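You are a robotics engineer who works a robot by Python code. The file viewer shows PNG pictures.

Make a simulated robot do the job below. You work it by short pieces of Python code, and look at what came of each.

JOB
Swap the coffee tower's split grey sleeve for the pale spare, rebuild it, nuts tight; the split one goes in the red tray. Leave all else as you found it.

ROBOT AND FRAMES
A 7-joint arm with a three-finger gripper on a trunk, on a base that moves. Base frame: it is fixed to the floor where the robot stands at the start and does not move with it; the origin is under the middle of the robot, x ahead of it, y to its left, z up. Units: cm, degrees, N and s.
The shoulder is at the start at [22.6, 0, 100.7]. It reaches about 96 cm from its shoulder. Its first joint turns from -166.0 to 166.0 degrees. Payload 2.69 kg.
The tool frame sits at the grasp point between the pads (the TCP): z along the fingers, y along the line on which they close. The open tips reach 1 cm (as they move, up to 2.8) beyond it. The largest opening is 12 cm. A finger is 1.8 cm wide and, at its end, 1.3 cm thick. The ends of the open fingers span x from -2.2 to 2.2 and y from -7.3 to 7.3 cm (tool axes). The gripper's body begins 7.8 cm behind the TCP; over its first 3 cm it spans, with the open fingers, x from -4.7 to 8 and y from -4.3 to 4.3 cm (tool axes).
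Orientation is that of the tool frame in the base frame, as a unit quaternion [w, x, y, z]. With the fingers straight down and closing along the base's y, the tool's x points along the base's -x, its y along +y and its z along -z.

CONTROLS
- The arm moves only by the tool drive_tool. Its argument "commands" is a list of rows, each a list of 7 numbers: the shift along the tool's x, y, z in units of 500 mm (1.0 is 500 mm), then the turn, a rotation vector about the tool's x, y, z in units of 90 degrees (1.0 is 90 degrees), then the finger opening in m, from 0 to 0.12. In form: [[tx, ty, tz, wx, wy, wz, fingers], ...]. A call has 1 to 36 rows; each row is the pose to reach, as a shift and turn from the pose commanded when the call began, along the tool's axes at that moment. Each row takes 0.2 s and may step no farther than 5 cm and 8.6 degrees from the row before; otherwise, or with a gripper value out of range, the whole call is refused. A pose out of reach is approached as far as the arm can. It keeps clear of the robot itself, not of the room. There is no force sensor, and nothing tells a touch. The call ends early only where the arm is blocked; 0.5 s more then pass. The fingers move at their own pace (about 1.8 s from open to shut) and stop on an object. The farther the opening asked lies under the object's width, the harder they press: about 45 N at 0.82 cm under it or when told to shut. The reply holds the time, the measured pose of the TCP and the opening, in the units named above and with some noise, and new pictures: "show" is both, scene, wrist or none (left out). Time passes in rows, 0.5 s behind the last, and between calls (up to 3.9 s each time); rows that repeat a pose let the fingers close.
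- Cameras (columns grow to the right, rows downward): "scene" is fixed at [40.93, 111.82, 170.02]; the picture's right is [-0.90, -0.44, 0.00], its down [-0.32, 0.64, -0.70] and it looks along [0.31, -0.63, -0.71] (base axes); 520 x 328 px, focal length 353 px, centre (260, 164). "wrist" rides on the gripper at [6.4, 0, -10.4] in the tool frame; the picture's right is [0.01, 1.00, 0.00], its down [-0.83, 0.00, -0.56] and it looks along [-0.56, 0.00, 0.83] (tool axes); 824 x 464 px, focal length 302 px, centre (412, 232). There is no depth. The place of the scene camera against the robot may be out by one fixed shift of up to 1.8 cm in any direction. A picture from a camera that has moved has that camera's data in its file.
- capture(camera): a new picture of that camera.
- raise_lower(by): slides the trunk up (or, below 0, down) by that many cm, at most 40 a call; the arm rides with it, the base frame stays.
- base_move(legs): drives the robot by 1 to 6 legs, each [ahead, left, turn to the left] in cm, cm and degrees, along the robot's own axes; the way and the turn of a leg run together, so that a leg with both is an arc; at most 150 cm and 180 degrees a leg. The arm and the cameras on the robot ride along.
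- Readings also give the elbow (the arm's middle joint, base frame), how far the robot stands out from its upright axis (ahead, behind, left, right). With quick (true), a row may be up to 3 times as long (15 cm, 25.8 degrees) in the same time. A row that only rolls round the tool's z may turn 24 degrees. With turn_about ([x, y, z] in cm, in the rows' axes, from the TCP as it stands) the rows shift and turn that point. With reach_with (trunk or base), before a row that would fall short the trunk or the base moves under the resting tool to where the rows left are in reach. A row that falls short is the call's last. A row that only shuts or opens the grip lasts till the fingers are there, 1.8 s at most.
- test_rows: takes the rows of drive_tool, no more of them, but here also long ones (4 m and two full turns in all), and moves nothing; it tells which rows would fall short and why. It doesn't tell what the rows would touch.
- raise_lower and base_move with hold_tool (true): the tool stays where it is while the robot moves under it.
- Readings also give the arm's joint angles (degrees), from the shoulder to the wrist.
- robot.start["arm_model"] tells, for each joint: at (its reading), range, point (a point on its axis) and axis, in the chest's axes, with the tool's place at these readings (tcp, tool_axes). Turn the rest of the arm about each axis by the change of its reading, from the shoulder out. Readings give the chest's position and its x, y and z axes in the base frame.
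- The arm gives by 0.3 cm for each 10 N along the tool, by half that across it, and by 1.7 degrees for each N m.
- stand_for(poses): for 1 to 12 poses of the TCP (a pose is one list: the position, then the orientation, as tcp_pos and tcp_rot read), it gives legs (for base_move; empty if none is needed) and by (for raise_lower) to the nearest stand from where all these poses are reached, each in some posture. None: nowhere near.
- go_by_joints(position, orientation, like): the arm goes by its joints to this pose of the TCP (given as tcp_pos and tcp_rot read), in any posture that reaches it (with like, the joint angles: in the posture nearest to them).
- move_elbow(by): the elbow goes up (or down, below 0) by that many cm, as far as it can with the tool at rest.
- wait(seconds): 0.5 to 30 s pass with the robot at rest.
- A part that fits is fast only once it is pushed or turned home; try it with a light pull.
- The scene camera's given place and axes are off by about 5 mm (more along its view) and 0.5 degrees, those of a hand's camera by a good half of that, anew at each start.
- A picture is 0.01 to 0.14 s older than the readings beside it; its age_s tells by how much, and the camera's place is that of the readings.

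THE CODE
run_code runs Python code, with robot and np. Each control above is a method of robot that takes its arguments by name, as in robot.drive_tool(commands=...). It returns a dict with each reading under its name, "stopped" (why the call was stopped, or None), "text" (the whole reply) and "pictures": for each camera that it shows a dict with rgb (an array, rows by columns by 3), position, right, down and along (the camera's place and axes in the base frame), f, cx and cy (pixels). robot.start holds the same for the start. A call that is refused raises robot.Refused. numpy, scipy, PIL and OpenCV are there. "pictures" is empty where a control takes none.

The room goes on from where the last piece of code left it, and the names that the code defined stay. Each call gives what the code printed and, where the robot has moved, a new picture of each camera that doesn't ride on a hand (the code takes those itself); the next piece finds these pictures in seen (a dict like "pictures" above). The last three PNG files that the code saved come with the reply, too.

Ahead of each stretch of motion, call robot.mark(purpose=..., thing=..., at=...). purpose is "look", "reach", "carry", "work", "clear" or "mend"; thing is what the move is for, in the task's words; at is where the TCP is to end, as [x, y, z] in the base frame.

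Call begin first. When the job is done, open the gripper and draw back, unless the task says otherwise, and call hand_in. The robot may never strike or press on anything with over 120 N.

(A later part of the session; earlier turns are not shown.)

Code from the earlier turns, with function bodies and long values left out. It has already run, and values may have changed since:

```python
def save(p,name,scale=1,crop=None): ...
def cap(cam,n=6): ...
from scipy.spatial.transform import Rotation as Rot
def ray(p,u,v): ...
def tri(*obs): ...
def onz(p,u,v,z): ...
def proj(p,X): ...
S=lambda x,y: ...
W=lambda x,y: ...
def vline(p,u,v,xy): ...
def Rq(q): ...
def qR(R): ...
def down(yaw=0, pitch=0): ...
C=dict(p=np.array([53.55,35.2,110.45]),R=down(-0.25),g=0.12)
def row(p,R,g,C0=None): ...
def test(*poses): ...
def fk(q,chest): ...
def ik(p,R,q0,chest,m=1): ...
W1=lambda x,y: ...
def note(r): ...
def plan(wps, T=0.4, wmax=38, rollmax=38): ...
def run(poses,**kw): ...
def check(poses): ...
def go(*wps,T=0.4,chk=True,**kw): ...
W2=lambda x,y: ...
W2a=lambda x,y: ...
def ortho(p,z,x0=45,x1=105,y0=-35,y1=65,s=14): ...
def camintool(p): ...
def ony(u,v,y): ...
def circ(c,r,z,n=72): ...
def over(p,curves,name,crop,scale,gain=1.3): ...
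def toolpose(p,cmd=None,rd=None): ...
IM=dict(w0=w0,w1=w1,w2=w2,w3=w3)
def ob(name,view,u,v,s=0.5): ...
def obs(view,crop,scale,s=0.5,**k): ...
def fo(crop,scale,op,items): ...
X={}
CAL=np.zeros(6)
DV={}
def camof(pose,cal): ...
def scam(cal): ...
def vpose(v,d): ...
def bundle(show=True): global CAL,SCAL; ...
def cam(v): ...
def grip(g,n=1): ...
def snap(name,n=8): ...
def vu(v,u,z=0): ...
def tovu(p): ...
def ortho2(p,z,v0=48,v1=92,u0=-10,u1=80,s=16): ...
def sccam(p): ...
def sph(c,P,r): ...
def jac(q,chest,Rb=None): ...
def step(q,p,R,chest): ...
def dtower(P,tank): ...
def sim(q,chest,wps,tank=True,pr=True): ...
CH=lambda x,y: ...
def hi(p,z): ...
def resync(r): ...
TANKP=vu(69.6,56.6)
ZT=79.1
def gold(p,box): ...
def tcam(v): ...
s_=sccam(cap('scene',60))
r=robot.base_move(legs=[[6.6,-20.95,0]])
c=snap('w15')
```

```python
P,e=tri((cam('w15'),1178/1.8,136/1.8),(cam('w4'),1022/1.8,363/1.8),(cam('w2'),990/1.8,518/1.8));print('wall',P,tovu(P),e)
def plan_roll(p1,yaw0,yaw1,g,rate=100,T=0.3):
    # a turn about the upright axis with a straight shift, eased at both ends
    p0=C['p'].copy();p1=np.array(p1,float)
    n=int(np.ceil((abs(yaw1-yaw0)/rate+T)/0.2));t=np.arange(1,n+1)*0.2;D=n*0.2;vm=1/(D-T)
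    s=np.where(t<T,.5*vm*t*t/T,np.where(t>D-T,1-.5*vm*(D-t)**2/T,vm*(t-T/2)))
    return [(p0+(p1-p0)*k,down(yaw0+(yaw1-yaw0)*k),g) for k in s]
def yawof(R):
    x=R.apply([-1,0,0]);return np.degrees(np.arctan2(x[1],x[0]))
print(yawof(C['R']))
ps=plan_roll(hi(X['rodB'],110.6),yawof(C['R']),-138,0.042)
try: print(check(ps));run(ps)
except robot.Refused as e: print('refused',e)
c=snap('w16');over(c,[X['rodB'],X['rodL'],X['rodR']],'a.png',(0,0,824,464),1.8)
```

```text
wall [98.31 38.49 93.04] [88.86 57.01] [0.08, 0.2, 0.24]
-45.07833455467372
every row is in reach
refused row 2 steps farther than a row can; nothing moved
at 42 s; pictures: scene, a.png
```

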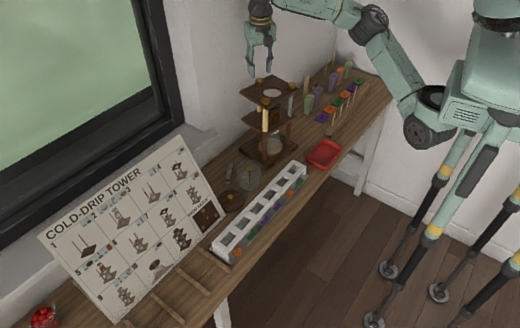

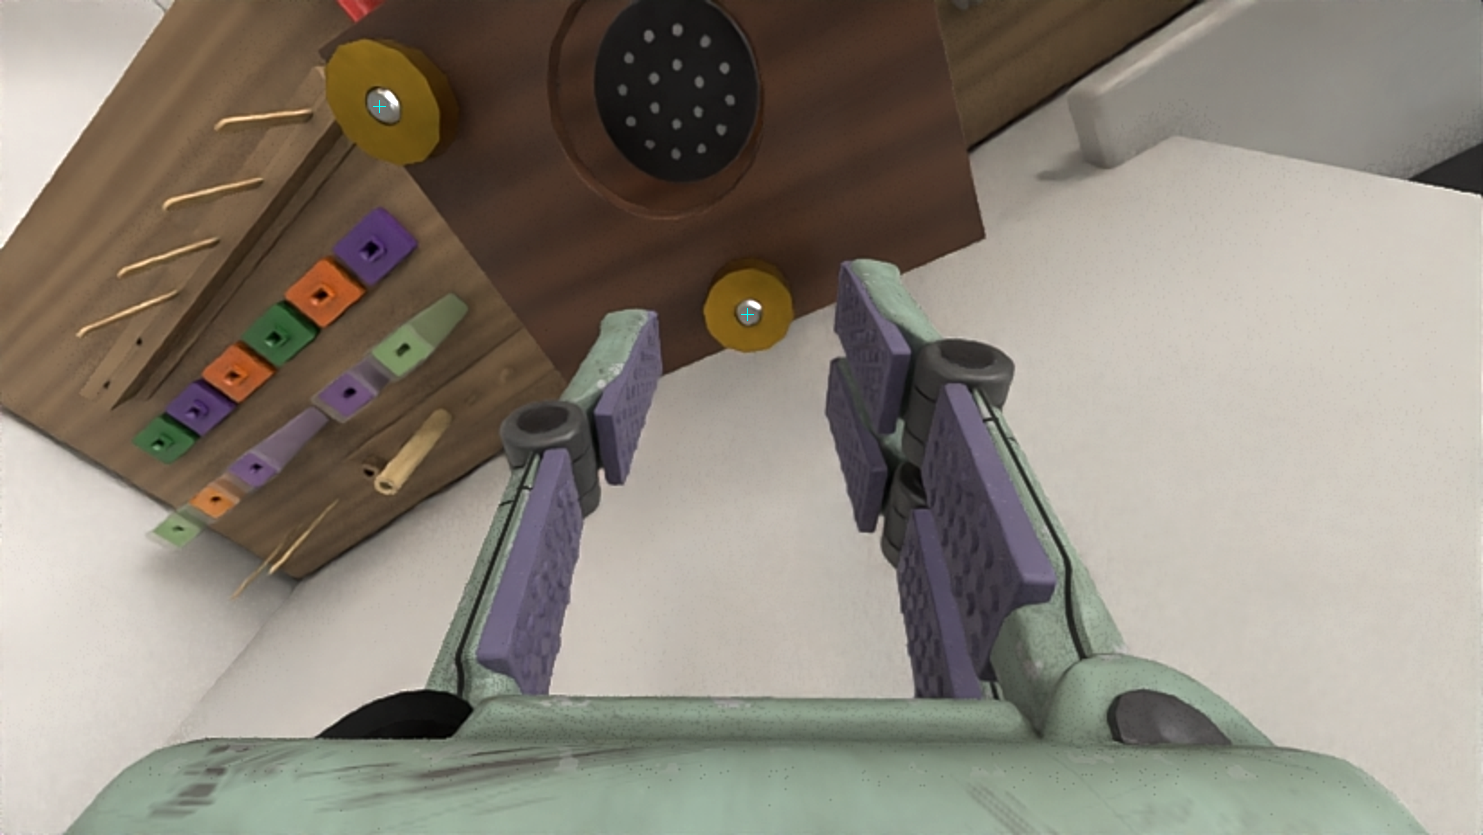

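```python
go(dict(p=hi(X['rodB'],110.6),R=down(-138),g=0.042,w=41))
c=snap('w16');over(c,[X['rodB'],X['rodL'],X['rodR']],'a.png',(0,0,824,464),1.8)
over(c,[X['rodB'],circ(X['rodB'],1.4,106.85)],'b.png',(350,120,480,250),8)
over(cam('w15'),[X['rodB'],circ(X['rodB'],1.4,106.85)],'c.png',(350,120,480,250),8)
```

```text
t 45.3 stop None tcp [85.81, 21.38, 110.72] err [0.   0.05 0.12] [-0.2  0.2 -0.1] grip 4.2 q [37.3, 120.6, -80.6, 73.1, -62.3, 106.7, 0.2] elb [58.42, 0.76, 122.45] trunk 0.0
at 45 s; pictures: scene, a.png, b.png, c.png
```

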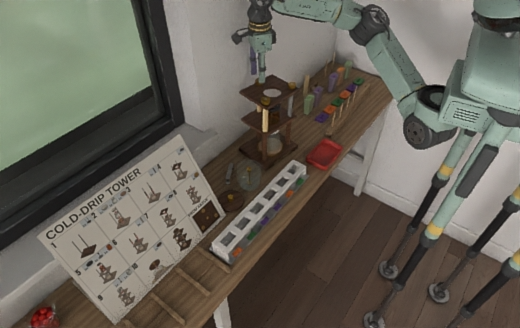

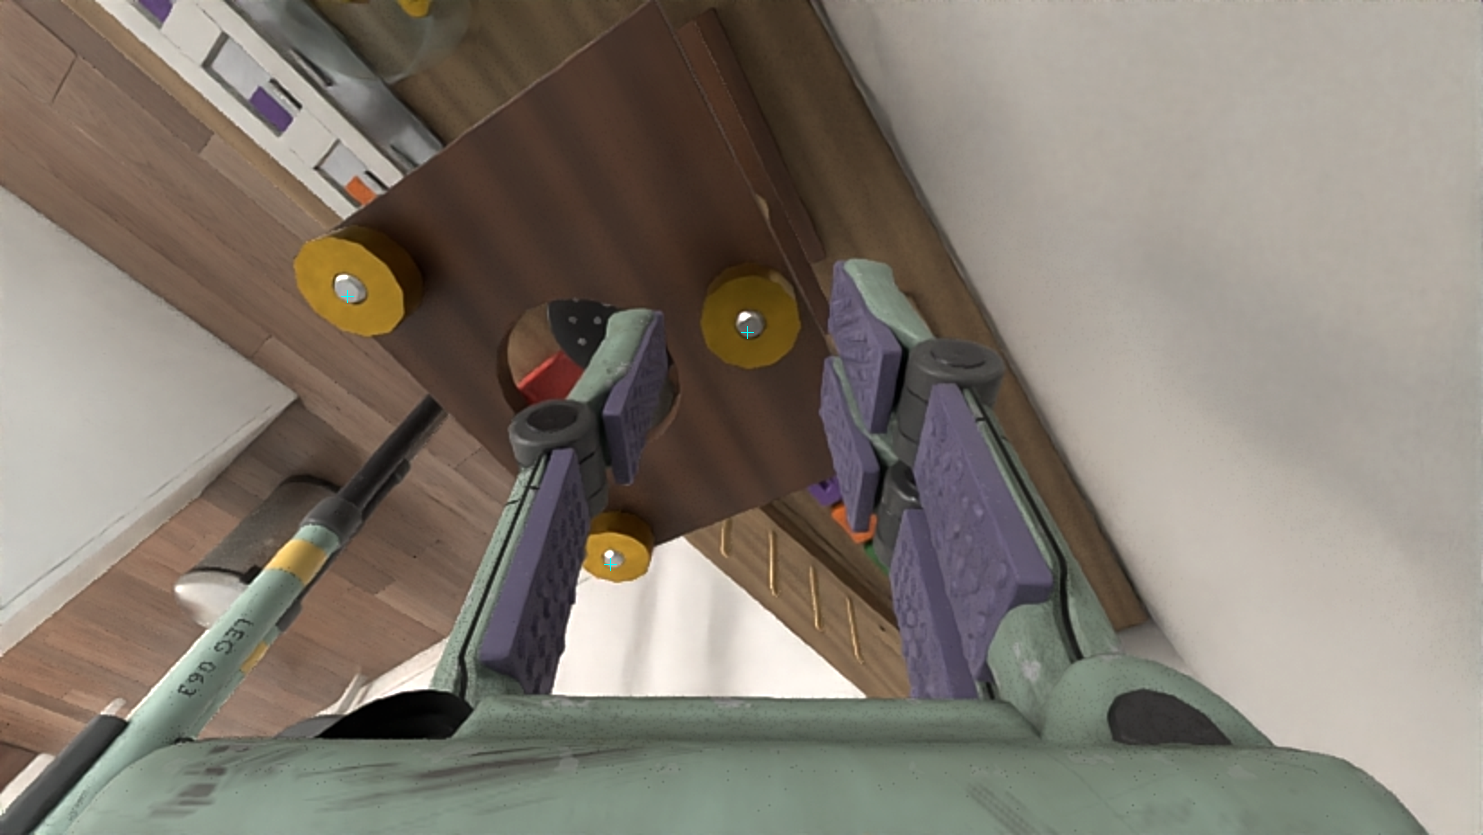

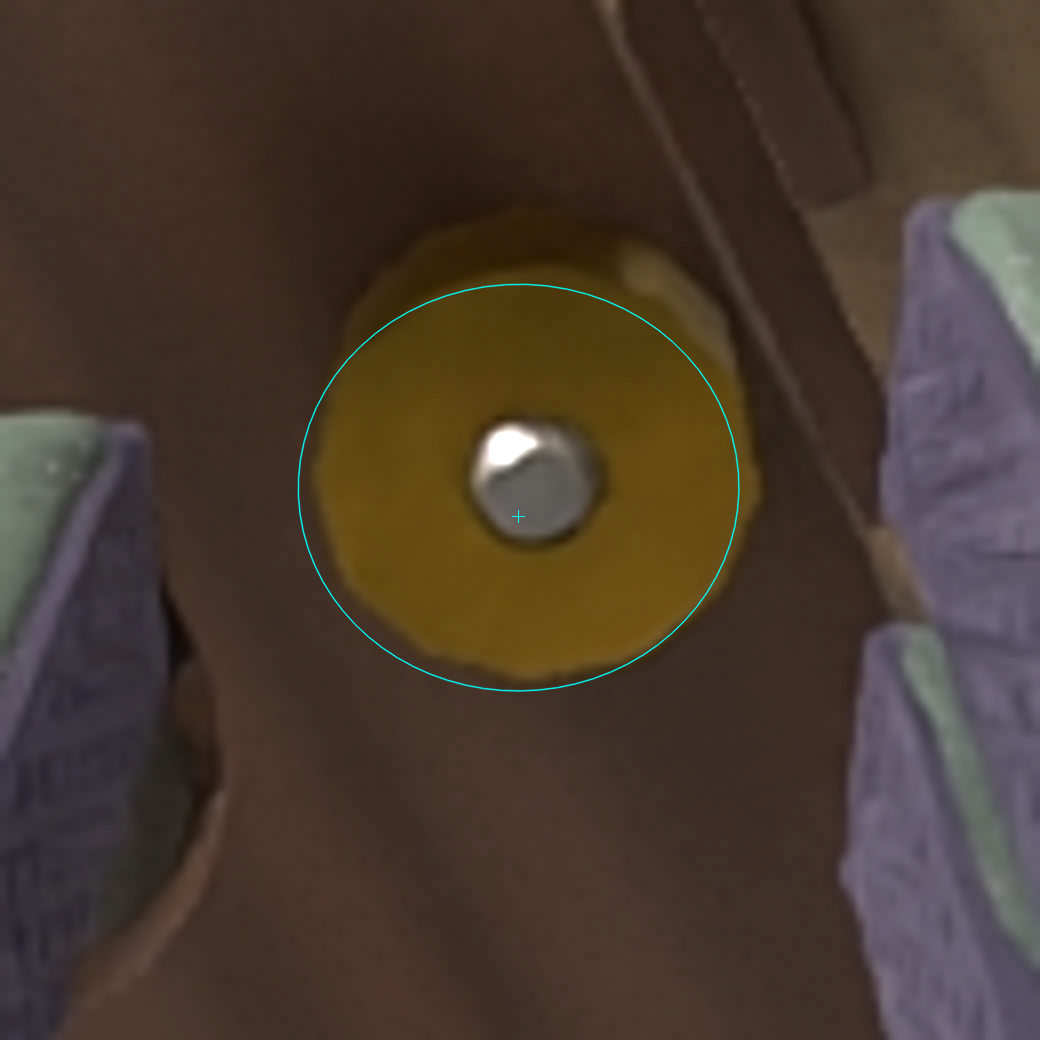

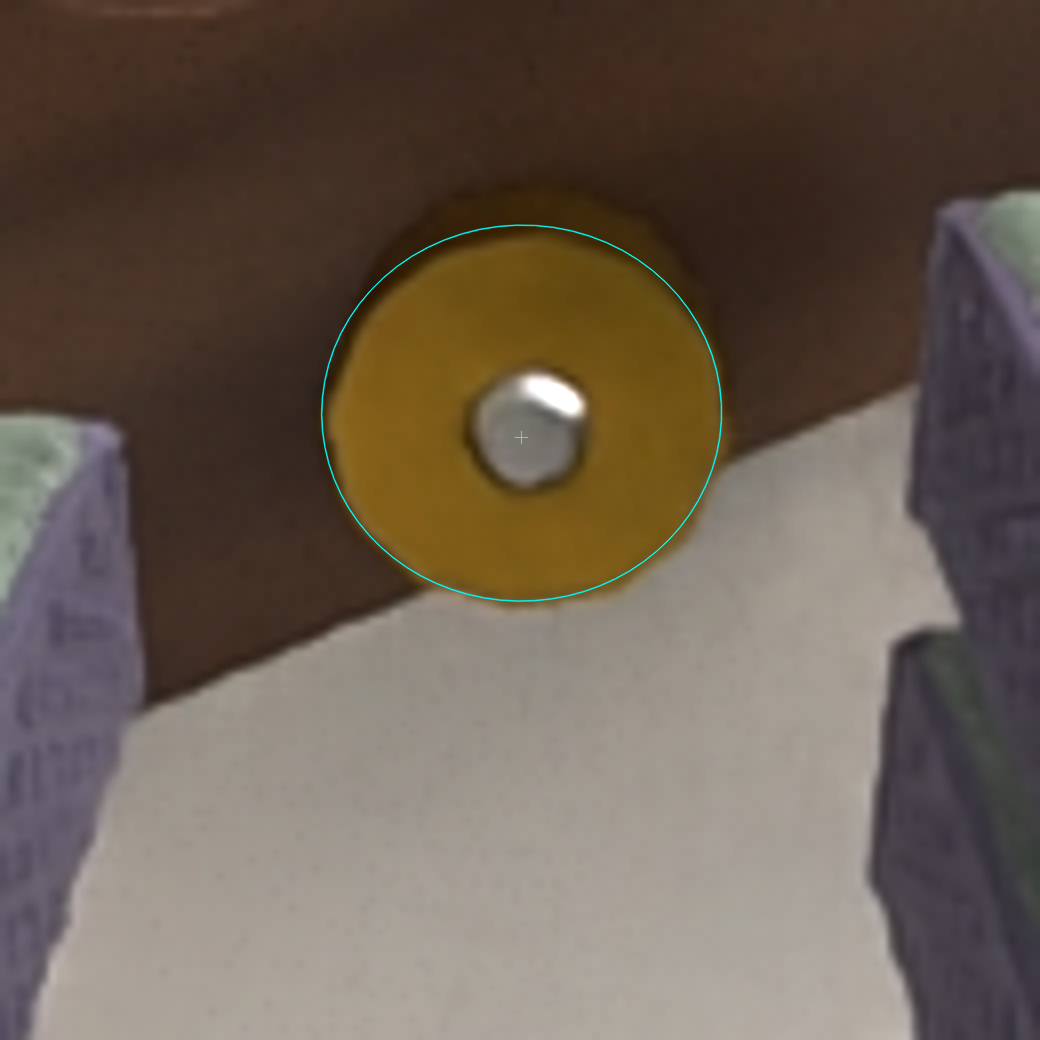

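```python
obs('w16',(350,120),8,.3,rodB=(533,493));obs('w15',(350,120),8,.3,rodB=(527,440))
obs('w16',(0,0),1.8,.6,rodL=(347,291),rodR=(611,560),pBL=(654,2));obs('w15',(0,0),1.8,.6,rodR=(381,106),pBL=(985,237),spare=(387,485),purple=(372,250),orange=(321,294))
obs('w9',(0,0),1.8,.5,rodR=(503,216),rodL=(990,219),rodB=(743,493),pFR=(451,118),pFL=(1046,125),spare=(222,402))
obs('w10',(0,0),1.8,.5,rodR=(571,171),rodL=(923,173),pFR=(532,101),pFL=(964,104),spare=(286,361))
bundle();print({k:v.round(2) for k,v in DV.items() if k in('w15','w16')})
for v in('w15','w16'):
    c=tcam(v);
print('rod in tool at w16',C['R'].inv().apply(X['rodB']-vpose('w16',DV['w16'])[0]))
```

```text
big purple w1 [-2.   0.3]
  big bFL sc [0.2 1.9]
  big mFL w5 [ 1.4 -0. ]
  big mFR w5 [-1.9 -0.1]
cal [-0.   -0.06  0.08  0.21 -0.07 -0.  ] scene [ 0.    0.82  0.9  -0.13  0.2  -0.06] fingers [0.85 1.3  4.86 0.15 2.74 1.54 0.91] [5.5, 10.5, 12.0] cost 72.8
bFL [77.3  33.28 80.79]
bFR [71.68 17.49 80.74]
card [79.98 56.51 79.59]
holder [ 79.35 -25.35  80.55]
knob [ 80.26  23.27 114.36]
mFL [78.03 31.95 94.52]
mFR [73.11 18.03 94.5 ]
mouldb [62.42 29.24 79.56]
orange [ 68.16 -10.76  79.81]
pBL [ 89.79  27.89 105.45]
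pBR [ 84.79  13.73 105.44]
pFL [ 78.07  32.   105.53]
pFR [ 73.07  17.98 105.57]
purple [69.37 -4.42 79.49]
rodB [ 85.91  21.29 107.07]
rodL [ 79.4   29.98 107.11]
rodR [ 75.39  18.66 107.12]
spare [ 81.26 -15.28  89.36]
stand [98.91 53.23 79.32]
{'w15': array([ 0.  , -0.01,  0.02, -0.06, -0.01, -0.05]), 'w16': array([-0.02, -0.02,  0.04, -0.01,  0.02,  0.1 ])}
rod in tool at w16 [0.05655265 0.1175953  3.61689418]
at 45 s; pictures: none, as the robot has not moved
```

```python
YAW=-138
def roll(y1,rate=100,g=None):
    global YAW
    g=C['g'] if g is None else g
    ps=plan_roll(C['p'],YAW,y1,g,rate);p0=C['p'].copy()
    # pure rolls, given as such; split so that no call turns past 175 degrees
    ys=[YAW]
    for p in ps: ys.append(ys[-1]+((yawof(p[1])-ys[-1]+180)%360-180))
    r=robot.drive_tool(commands=[[0,0,0,0,0,float(-(y-YAW)/90),g] for y in ys[1:]])
    YAW=y1;C.update(R=down(y1),g=g);note(r);return r
go(dict(p=hi(X['rodB'],108.6),v=3))
c=snap('n0')
robot.mark(purpose='work',thing="rear nut",at=list(hi(X['rodB'],108.6)))
grip(0.020)
c1=snap('n1')
roll(-108,40)
c2=snap('n2')
PL=lambda:[np.array([X[k] for k in('pFL','pFR','pBR','pBL','pFL')]),X['rodB'],X['rodL'],X['rodR']]
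over(c1,PL(),'a.png',(100,0,700,400),2.2);over(c2,PL(),'b.png',(100,0,700,400),2.2)
save(np.hstack([IM[v]['rgb'][140:250,360:470] for v in('n0','n1','n2')]),'c.png',4.6)
```

```text
t 46.8 stop None tcp [85.9, 21.2, 108.71] err [-0.01 -0.09  0.11] [-0.2  0.2  0.1] grip 4.2 q [38.3, 119.2, -81.1, 75.7, -63.0, 104.8, 0.9] elb [58.38, 0.41, 121.7] trunk 0.0
t 48.2 stop None tcp [85.87, 21.2, 108.77] err [-0.04 -0.09  0.17] [-0.   0.  -0.1] grip 2.61 q [38.6, 119.1, -80.9, 76.1, -63.0, 104.5, 1.0] elb [58.59, -0.1, 121.39] trunk 0.0
t 49.8 stop None tcp [85.91, 21.16, 108.78] err [ 0.   -0.13  0.18] [-0.1  0.2  0.2] grip 2.61 q [37.8, 116.3, -77.6, 75.8, -66.4, 107.3, -27.9] elb [59.23, 0.03, 120.27] trunk 0.0
at 50 s; pictures: scene, a.png, b.png, c.png
```

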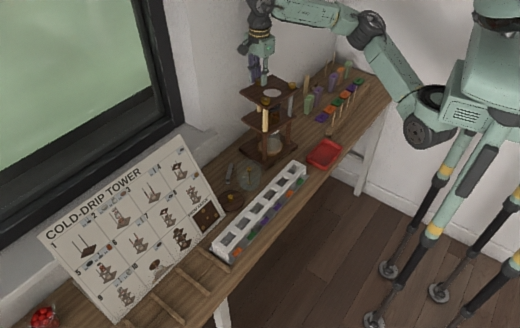

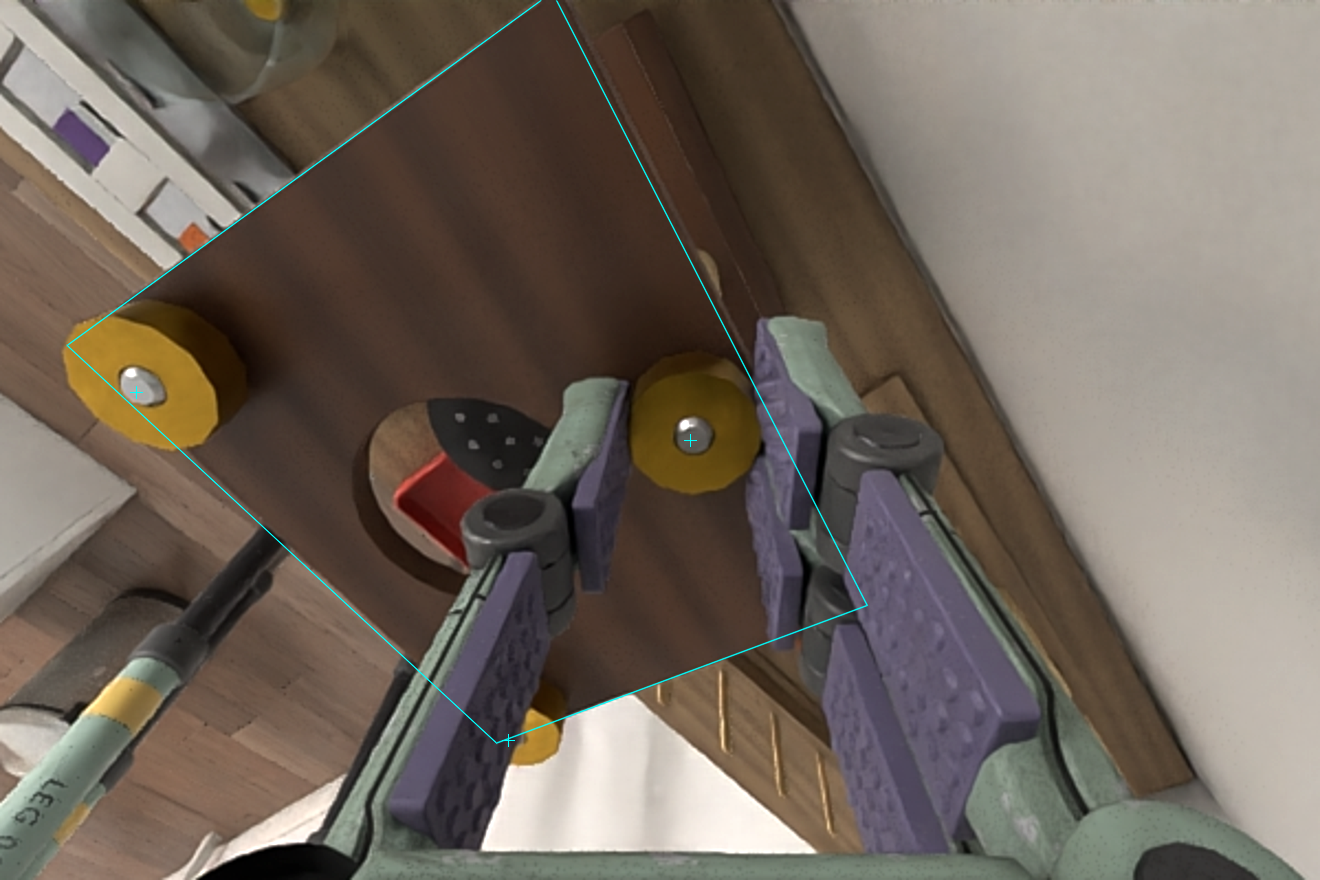

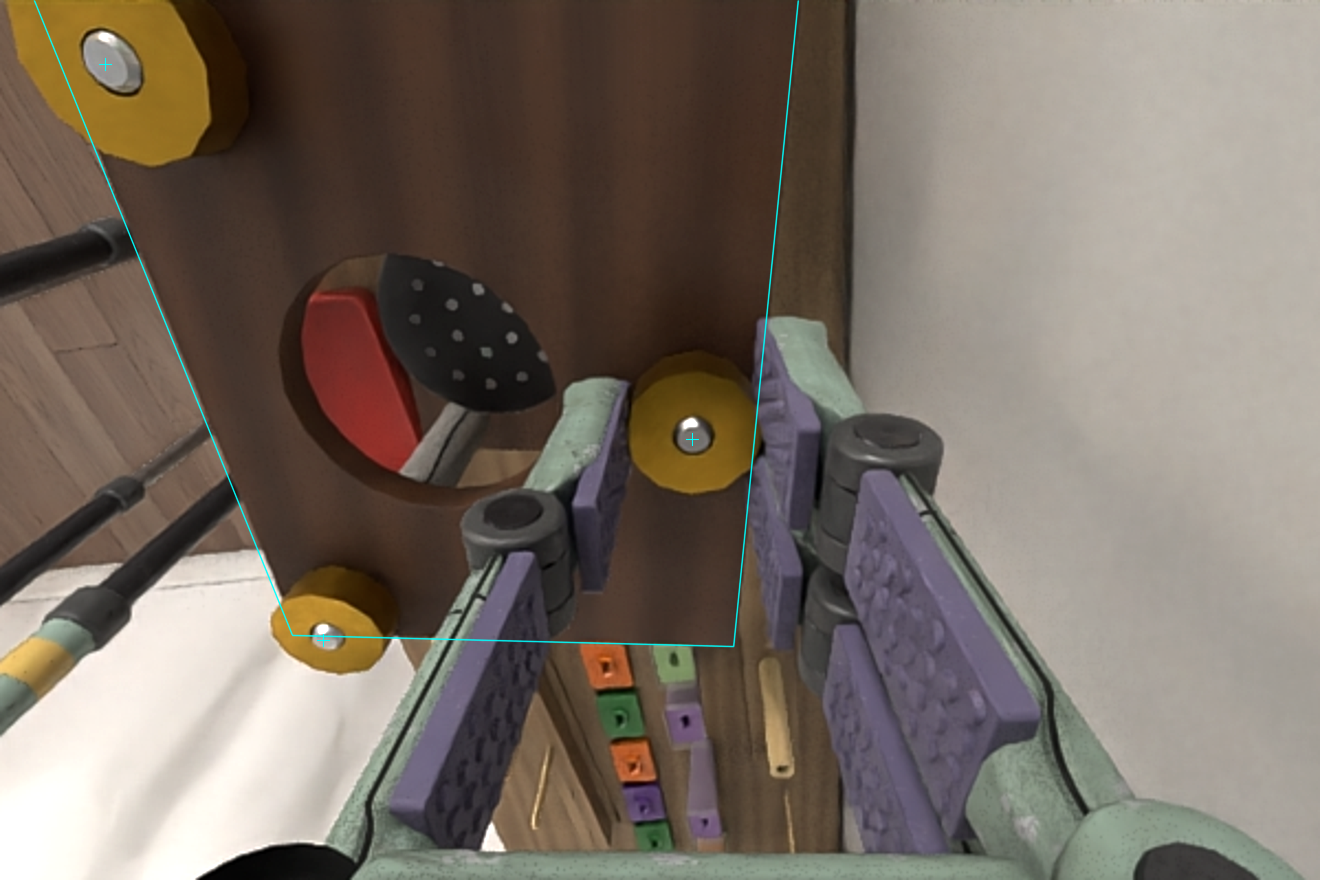

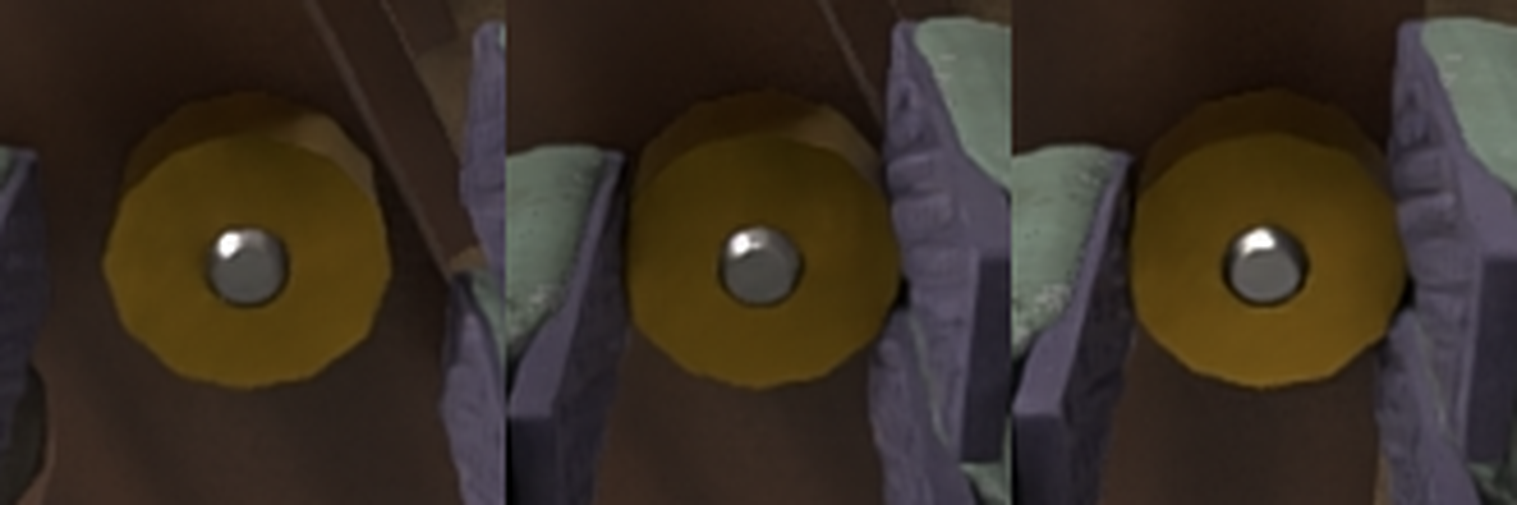

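```python
print(check(plan_roll(C['p'],YAW,34,0.02)))
roll(32,90)
c3=snap('n3')
over(c3,PL(),'a.png',(100,0,700,400),2.2)
save(np.hstack([IM[v]['rgb'][150:240,370:460] for v in('n1','n3')]),'c.png',8)
print(camintool(IM['n3'])[0])
```

```text
every row is in reach
t 52.1 stop None tcp [85.99, 21.29, 108.86] err [0.08 0.   0.26] [ 0.  -0.1  0.2] grip 2.61 q [35.2, 109.1, -68.6, 75.5, -75.4, 114.4, -165.4] elb [61.19, -0.09, 116.79] trunk 0.0
[  6.402  -0.158 -10.56 ]
at 52 s; pictures: scene, a.png, c.png
```

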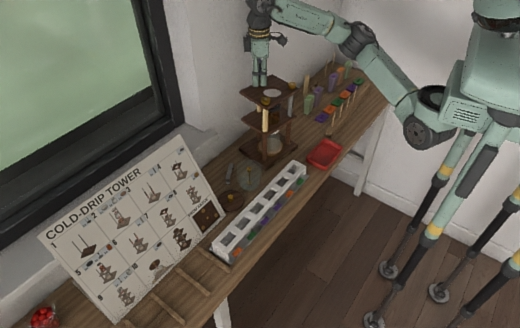

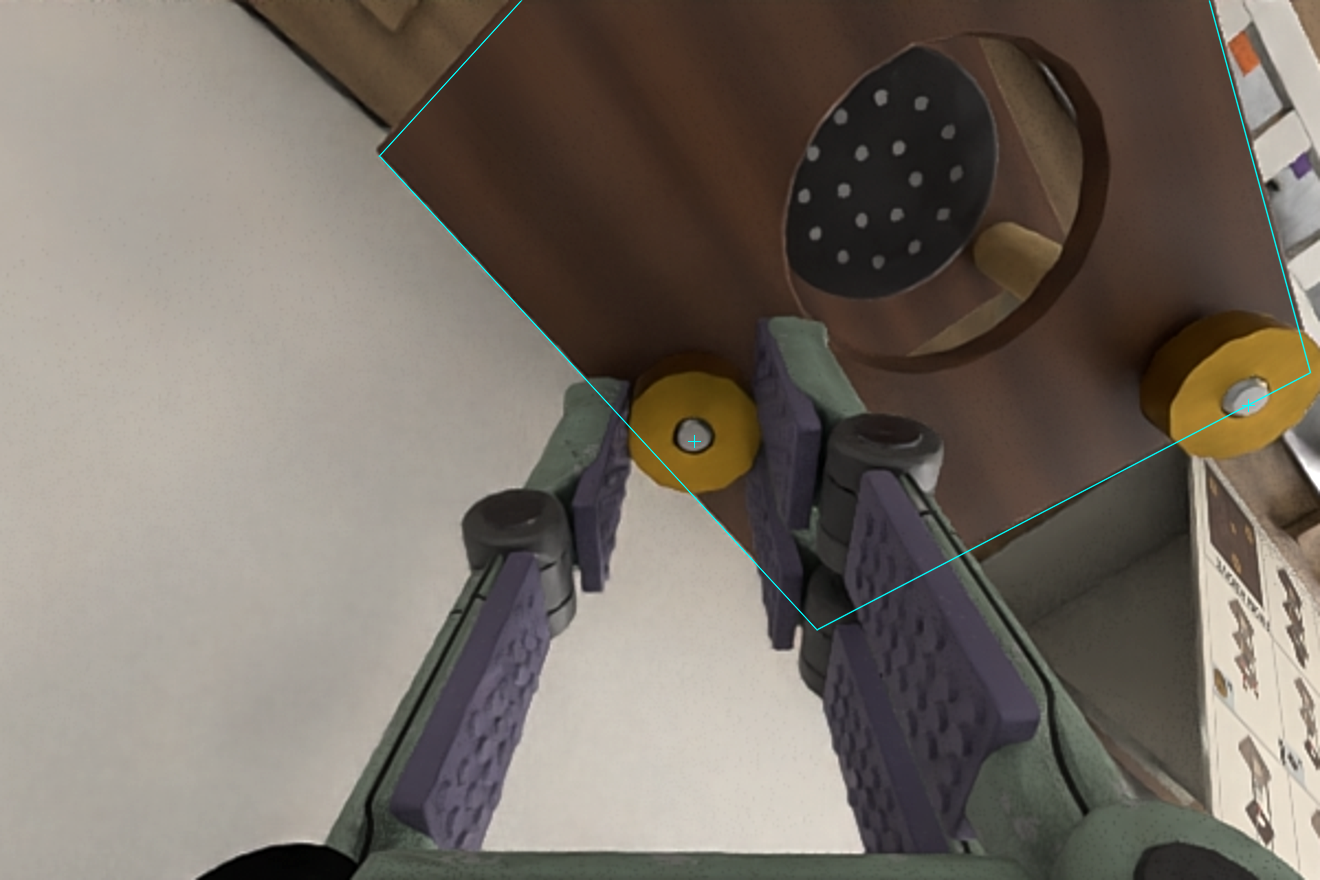

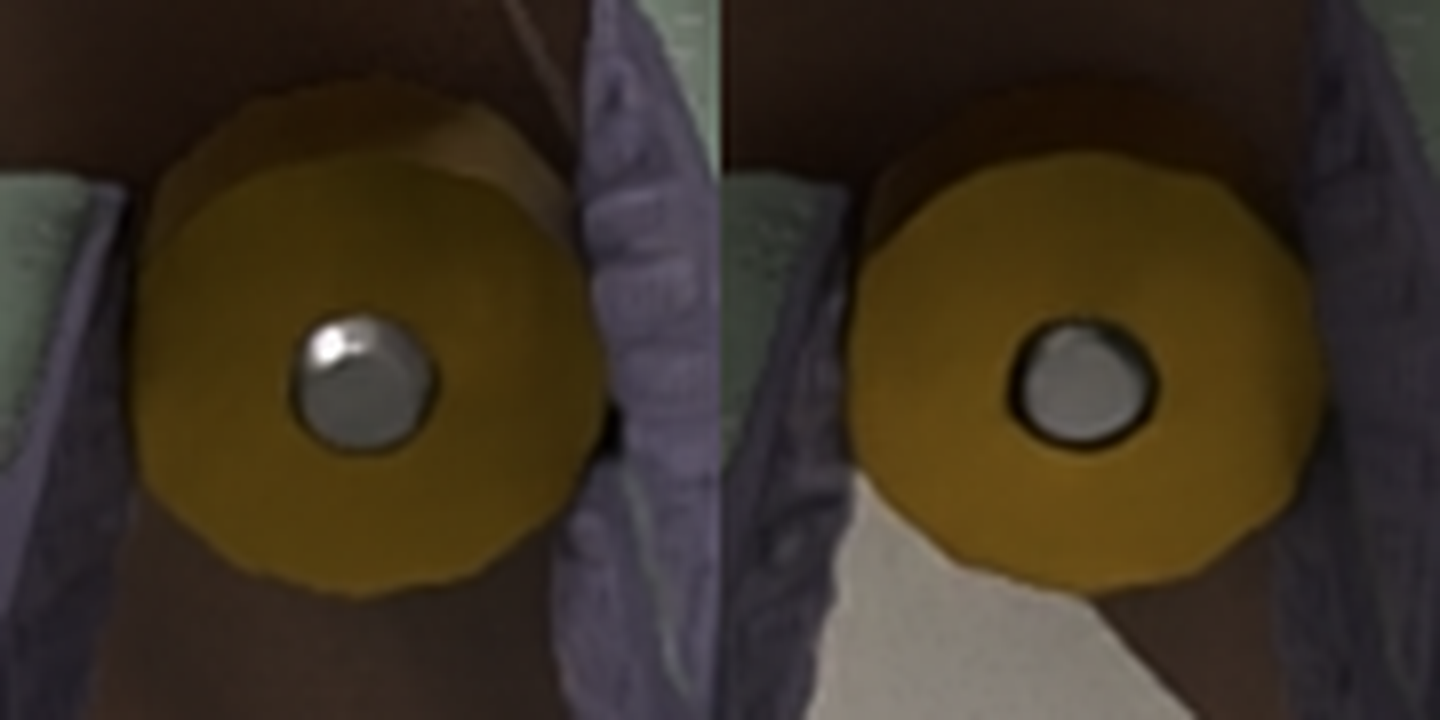

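```python
def prof(y0,y1,rate=110,T=0.3):
    n=int(np.ceil((abs(y1-y0)/rate+T)/0.2));t=np.arange(1,n+1)*0.2;D=n*0.2;vm=1/(D-T)
    s=np.where(t<T,.5*vm*t*t/T,np.where(t>D-T,1-.5*vm*(D-t)**2/T,vm*(t-T/2)))
    return y0+(y1-y0)*s
def seq(items):
    # items: (yaw, z, grip) at the present x, y
    global YAW
    r=None
    for i in range(0,len(items),36):
        it=items[i:i+36]
        r=robot.drive_tool(commands=[[0,0,float(-(z-C['p'][2])/50),0,0,float(-(y-YAW)/90),g] for y,z,g in it])
        YAW=it[-1][0];C['p']=hi(C['p'],it[-1][1]);C.update(R=down(YAW),g=it[-1][2]);note(r)
        if r['stopped']: raise RuntimeError('stopped')
    return r
GO,GC=0.037,0.020
def stroke(y0,y1,zgrip,zturn,rate=110):
    z=C['p'][2];y=YAW
    it=[(y,z,GO)]+[(a,z,GO) for a in prof(y,y0)]+[(y0,zgrip,GO),(y0,zgrip,GC),(y0,zturn,GC)]+[(a,zturn,GC) for a in prof(y0,y1,rate)]
    return seq(it)
def nutview(names,fn='c.png',s=6):
    save(np.hstack([np.clip(IM[v]['rgb'][150:240,370:460]*1.5,0,255).astype(np.uint8) for v in names]),fn,s)
stroke(-148,32,108.72,108.87)
c=snap('n4');nutview(['n1','n3','n4']);print(camintool(IM['n4'])[0])
over(c,PL(),'a.png',(100,0,700,400),2.2)
```

```text
t 58.4 stop None tcp [85.9, 21.24, 108.87] err [-0.01 -0.05  0.  ] [-0.1 -0.  -0.1] grip 2.61 q [35.8, 110.2, -70.0, 75.9, -73.9, 113.5, -165.3] elb [61.06, -0.26, 117.4] trunk 0.0
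[  6.508   0.05  -10.44 ]
at 58 s; pictures: scene, c.png, a.png
```

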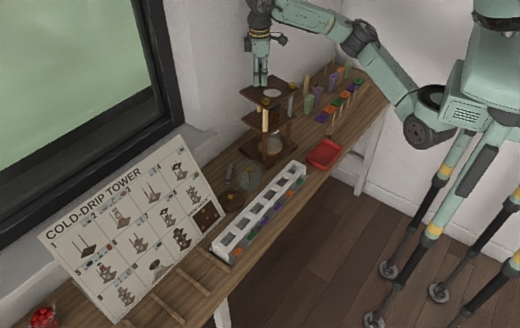

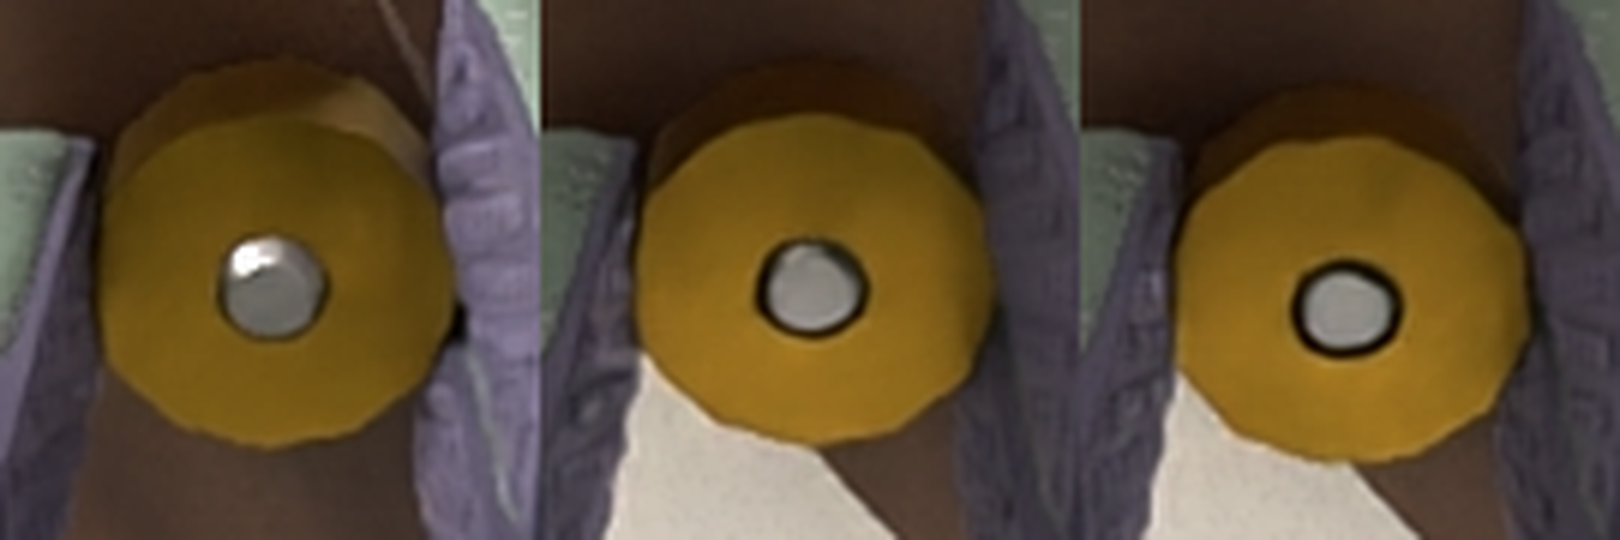

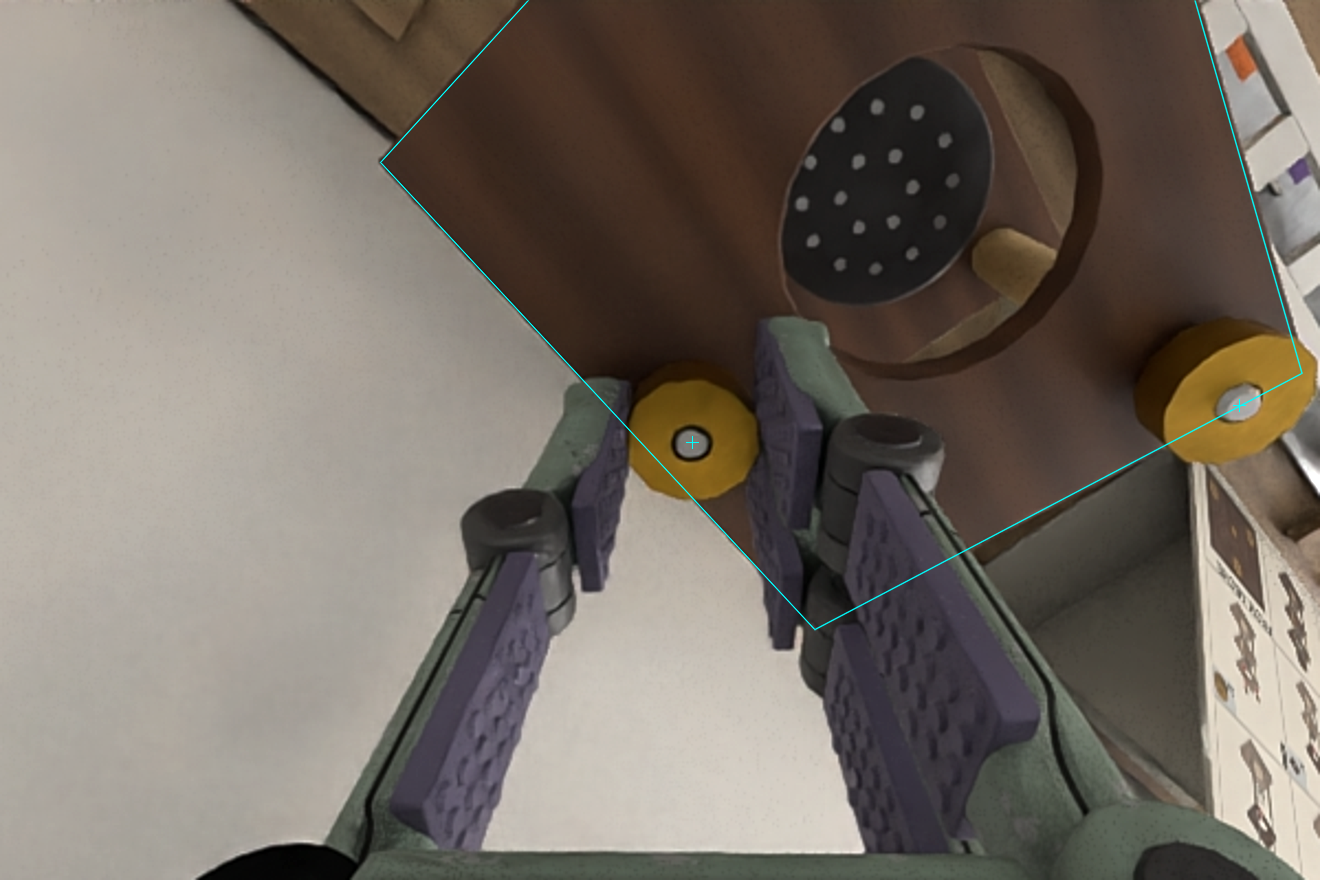

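```python
seq([(YAW,109.05,GC),(YAW,109.2,GC)])
c=snap('n5');nutview(['n3','n4','n5']);print(camintool(IM['n5'])[0])
over(c,PL(),'a.png',(100,0,700,400),2.2)
```

```text
t 58.8 stop None tcp [85.91, 21.24, 108.87] err [ 0.   -0.05 -0.33] [-0.3  0.3 -0.1] grip 2.61 q [35.7, 110.2, -70.1, 75.6, -73.8, 113.7, -165.5] elb [60.85, 0.24, 117.25] trunk 0.0
[ 6.454e+00  4.000e-03 -9.980e+00]
at 59 s; pictures: scene, c.png, a.png
```

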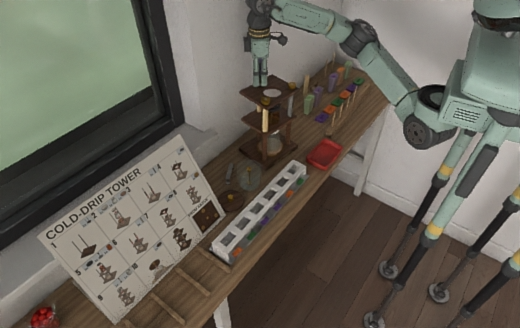

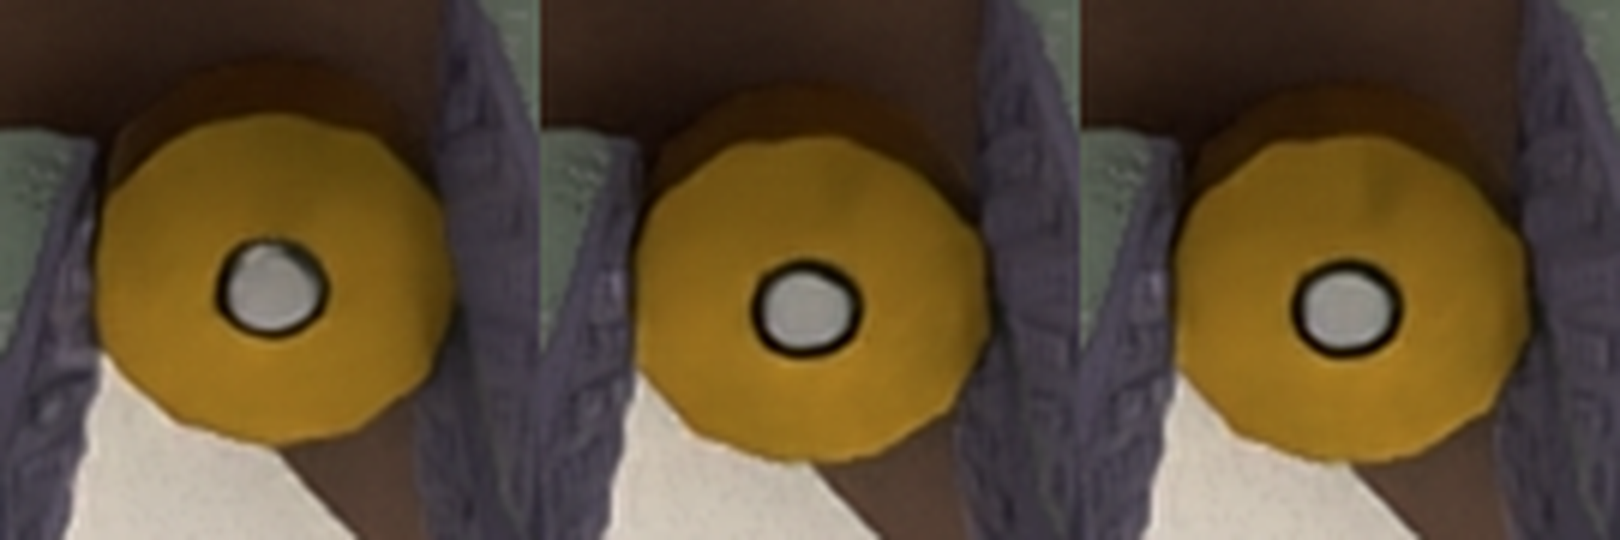

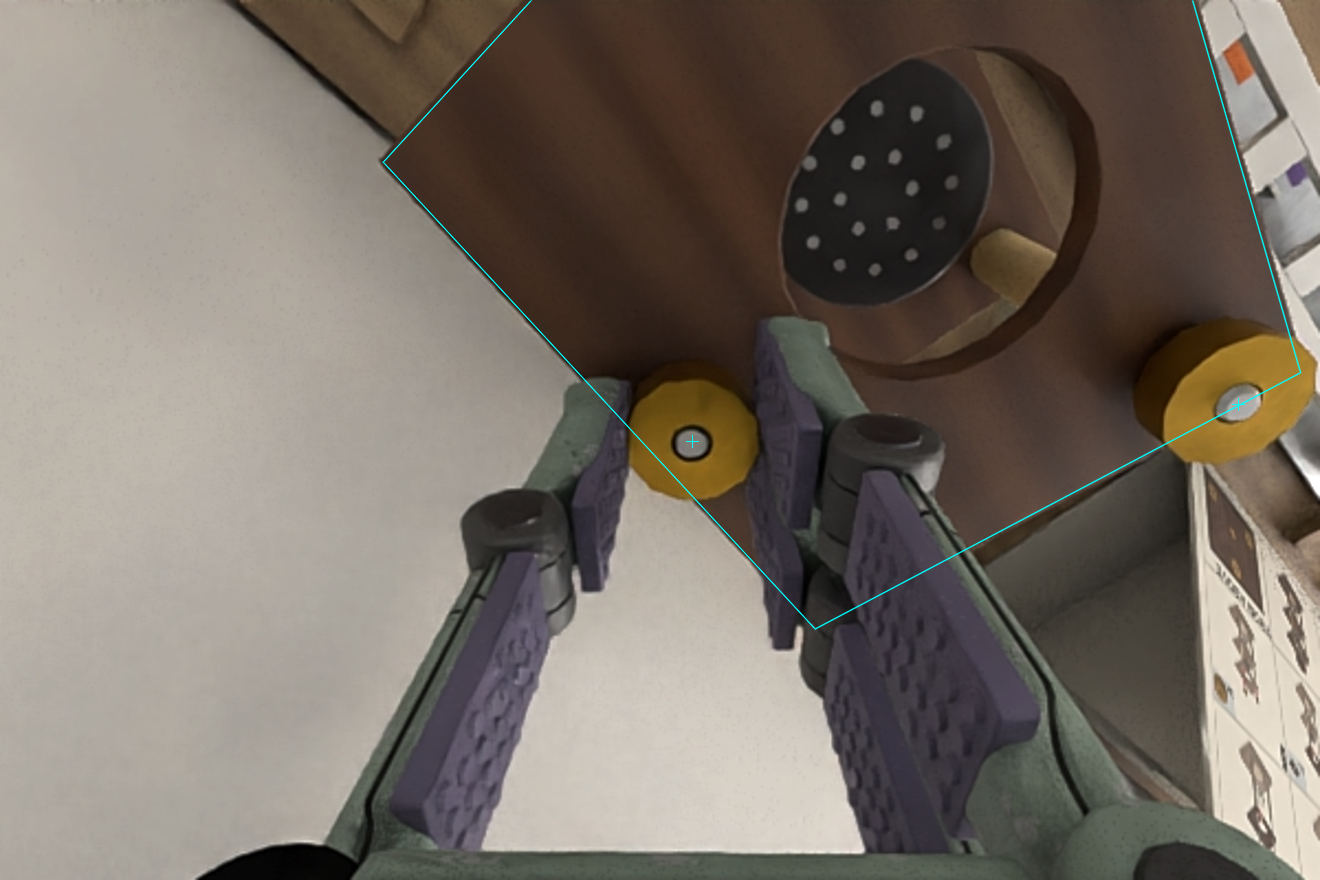

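```python
c=snap('n6');nutview(['n4','n5','n6']);print(camintool(IM['n6'])[0])
print(robot.capture(camera='wrist')['text'][:300])
```

```text
[ 6.454e+00  4.000e-03 -9.980e+00]
taken
at 59 s; pictures: c.png
```

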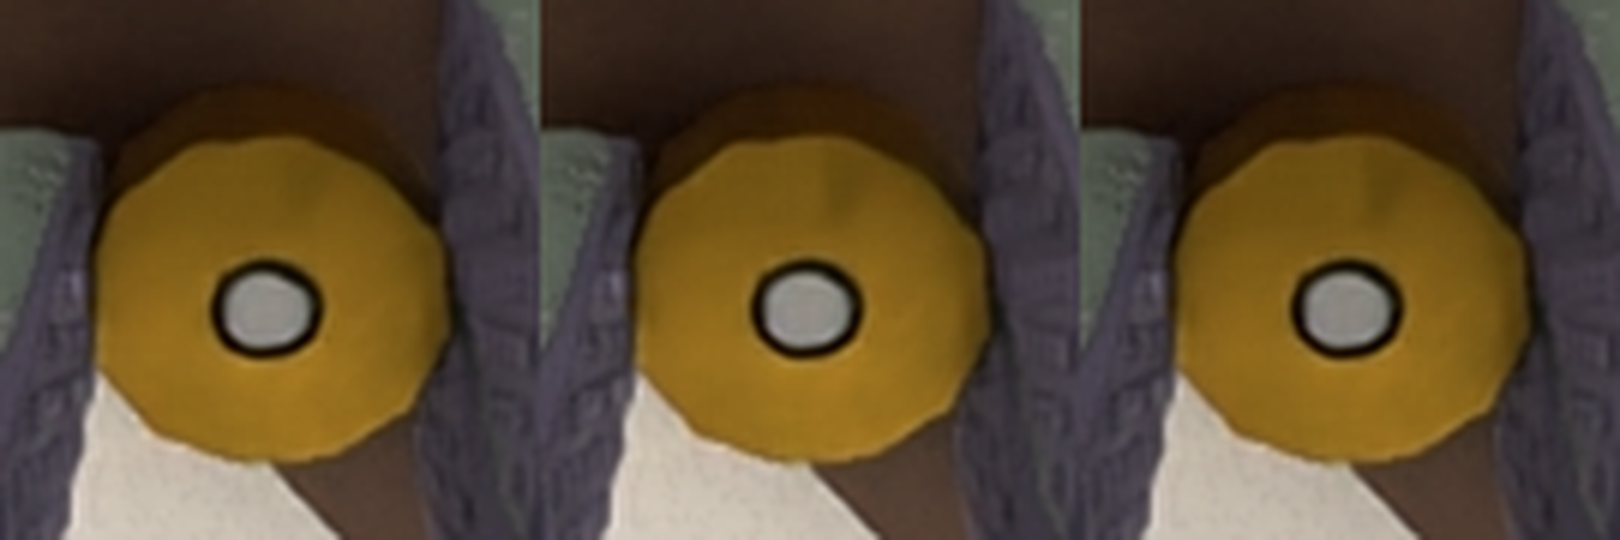

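```python
C0z=C['p'][2]
seq([(YAW,108.95,GO)]+[(a,108.95,GO) for a in prof(32,-148)]+[(-148,108.95,GC),(-148,109.35,GC)]+[(a,109.35,GC) for a in prof(-148,32)])
c=snap('n7');nutview(['n3','n4','n7']);print(camintool(IM['n7'])[0])
over(c,PL(),'a.png',(100,0,700,400),2.2)
```

```text
t 64.6 stop None tcp [85.9, 21.31, 109.15] err [-0.01  0.02 -0.2 ] [-0.3  0.  -0.1] grip 2.61 q [35.0, 109.3, -68.5, 75.2, -75.3, 114.9, -165.3] elb [61.49, -0.08, 116.73] trunk 0.0
[  6.338  -0.151 -10.23 ]
at 65 s; pictures: scene, c.png, a.png
```

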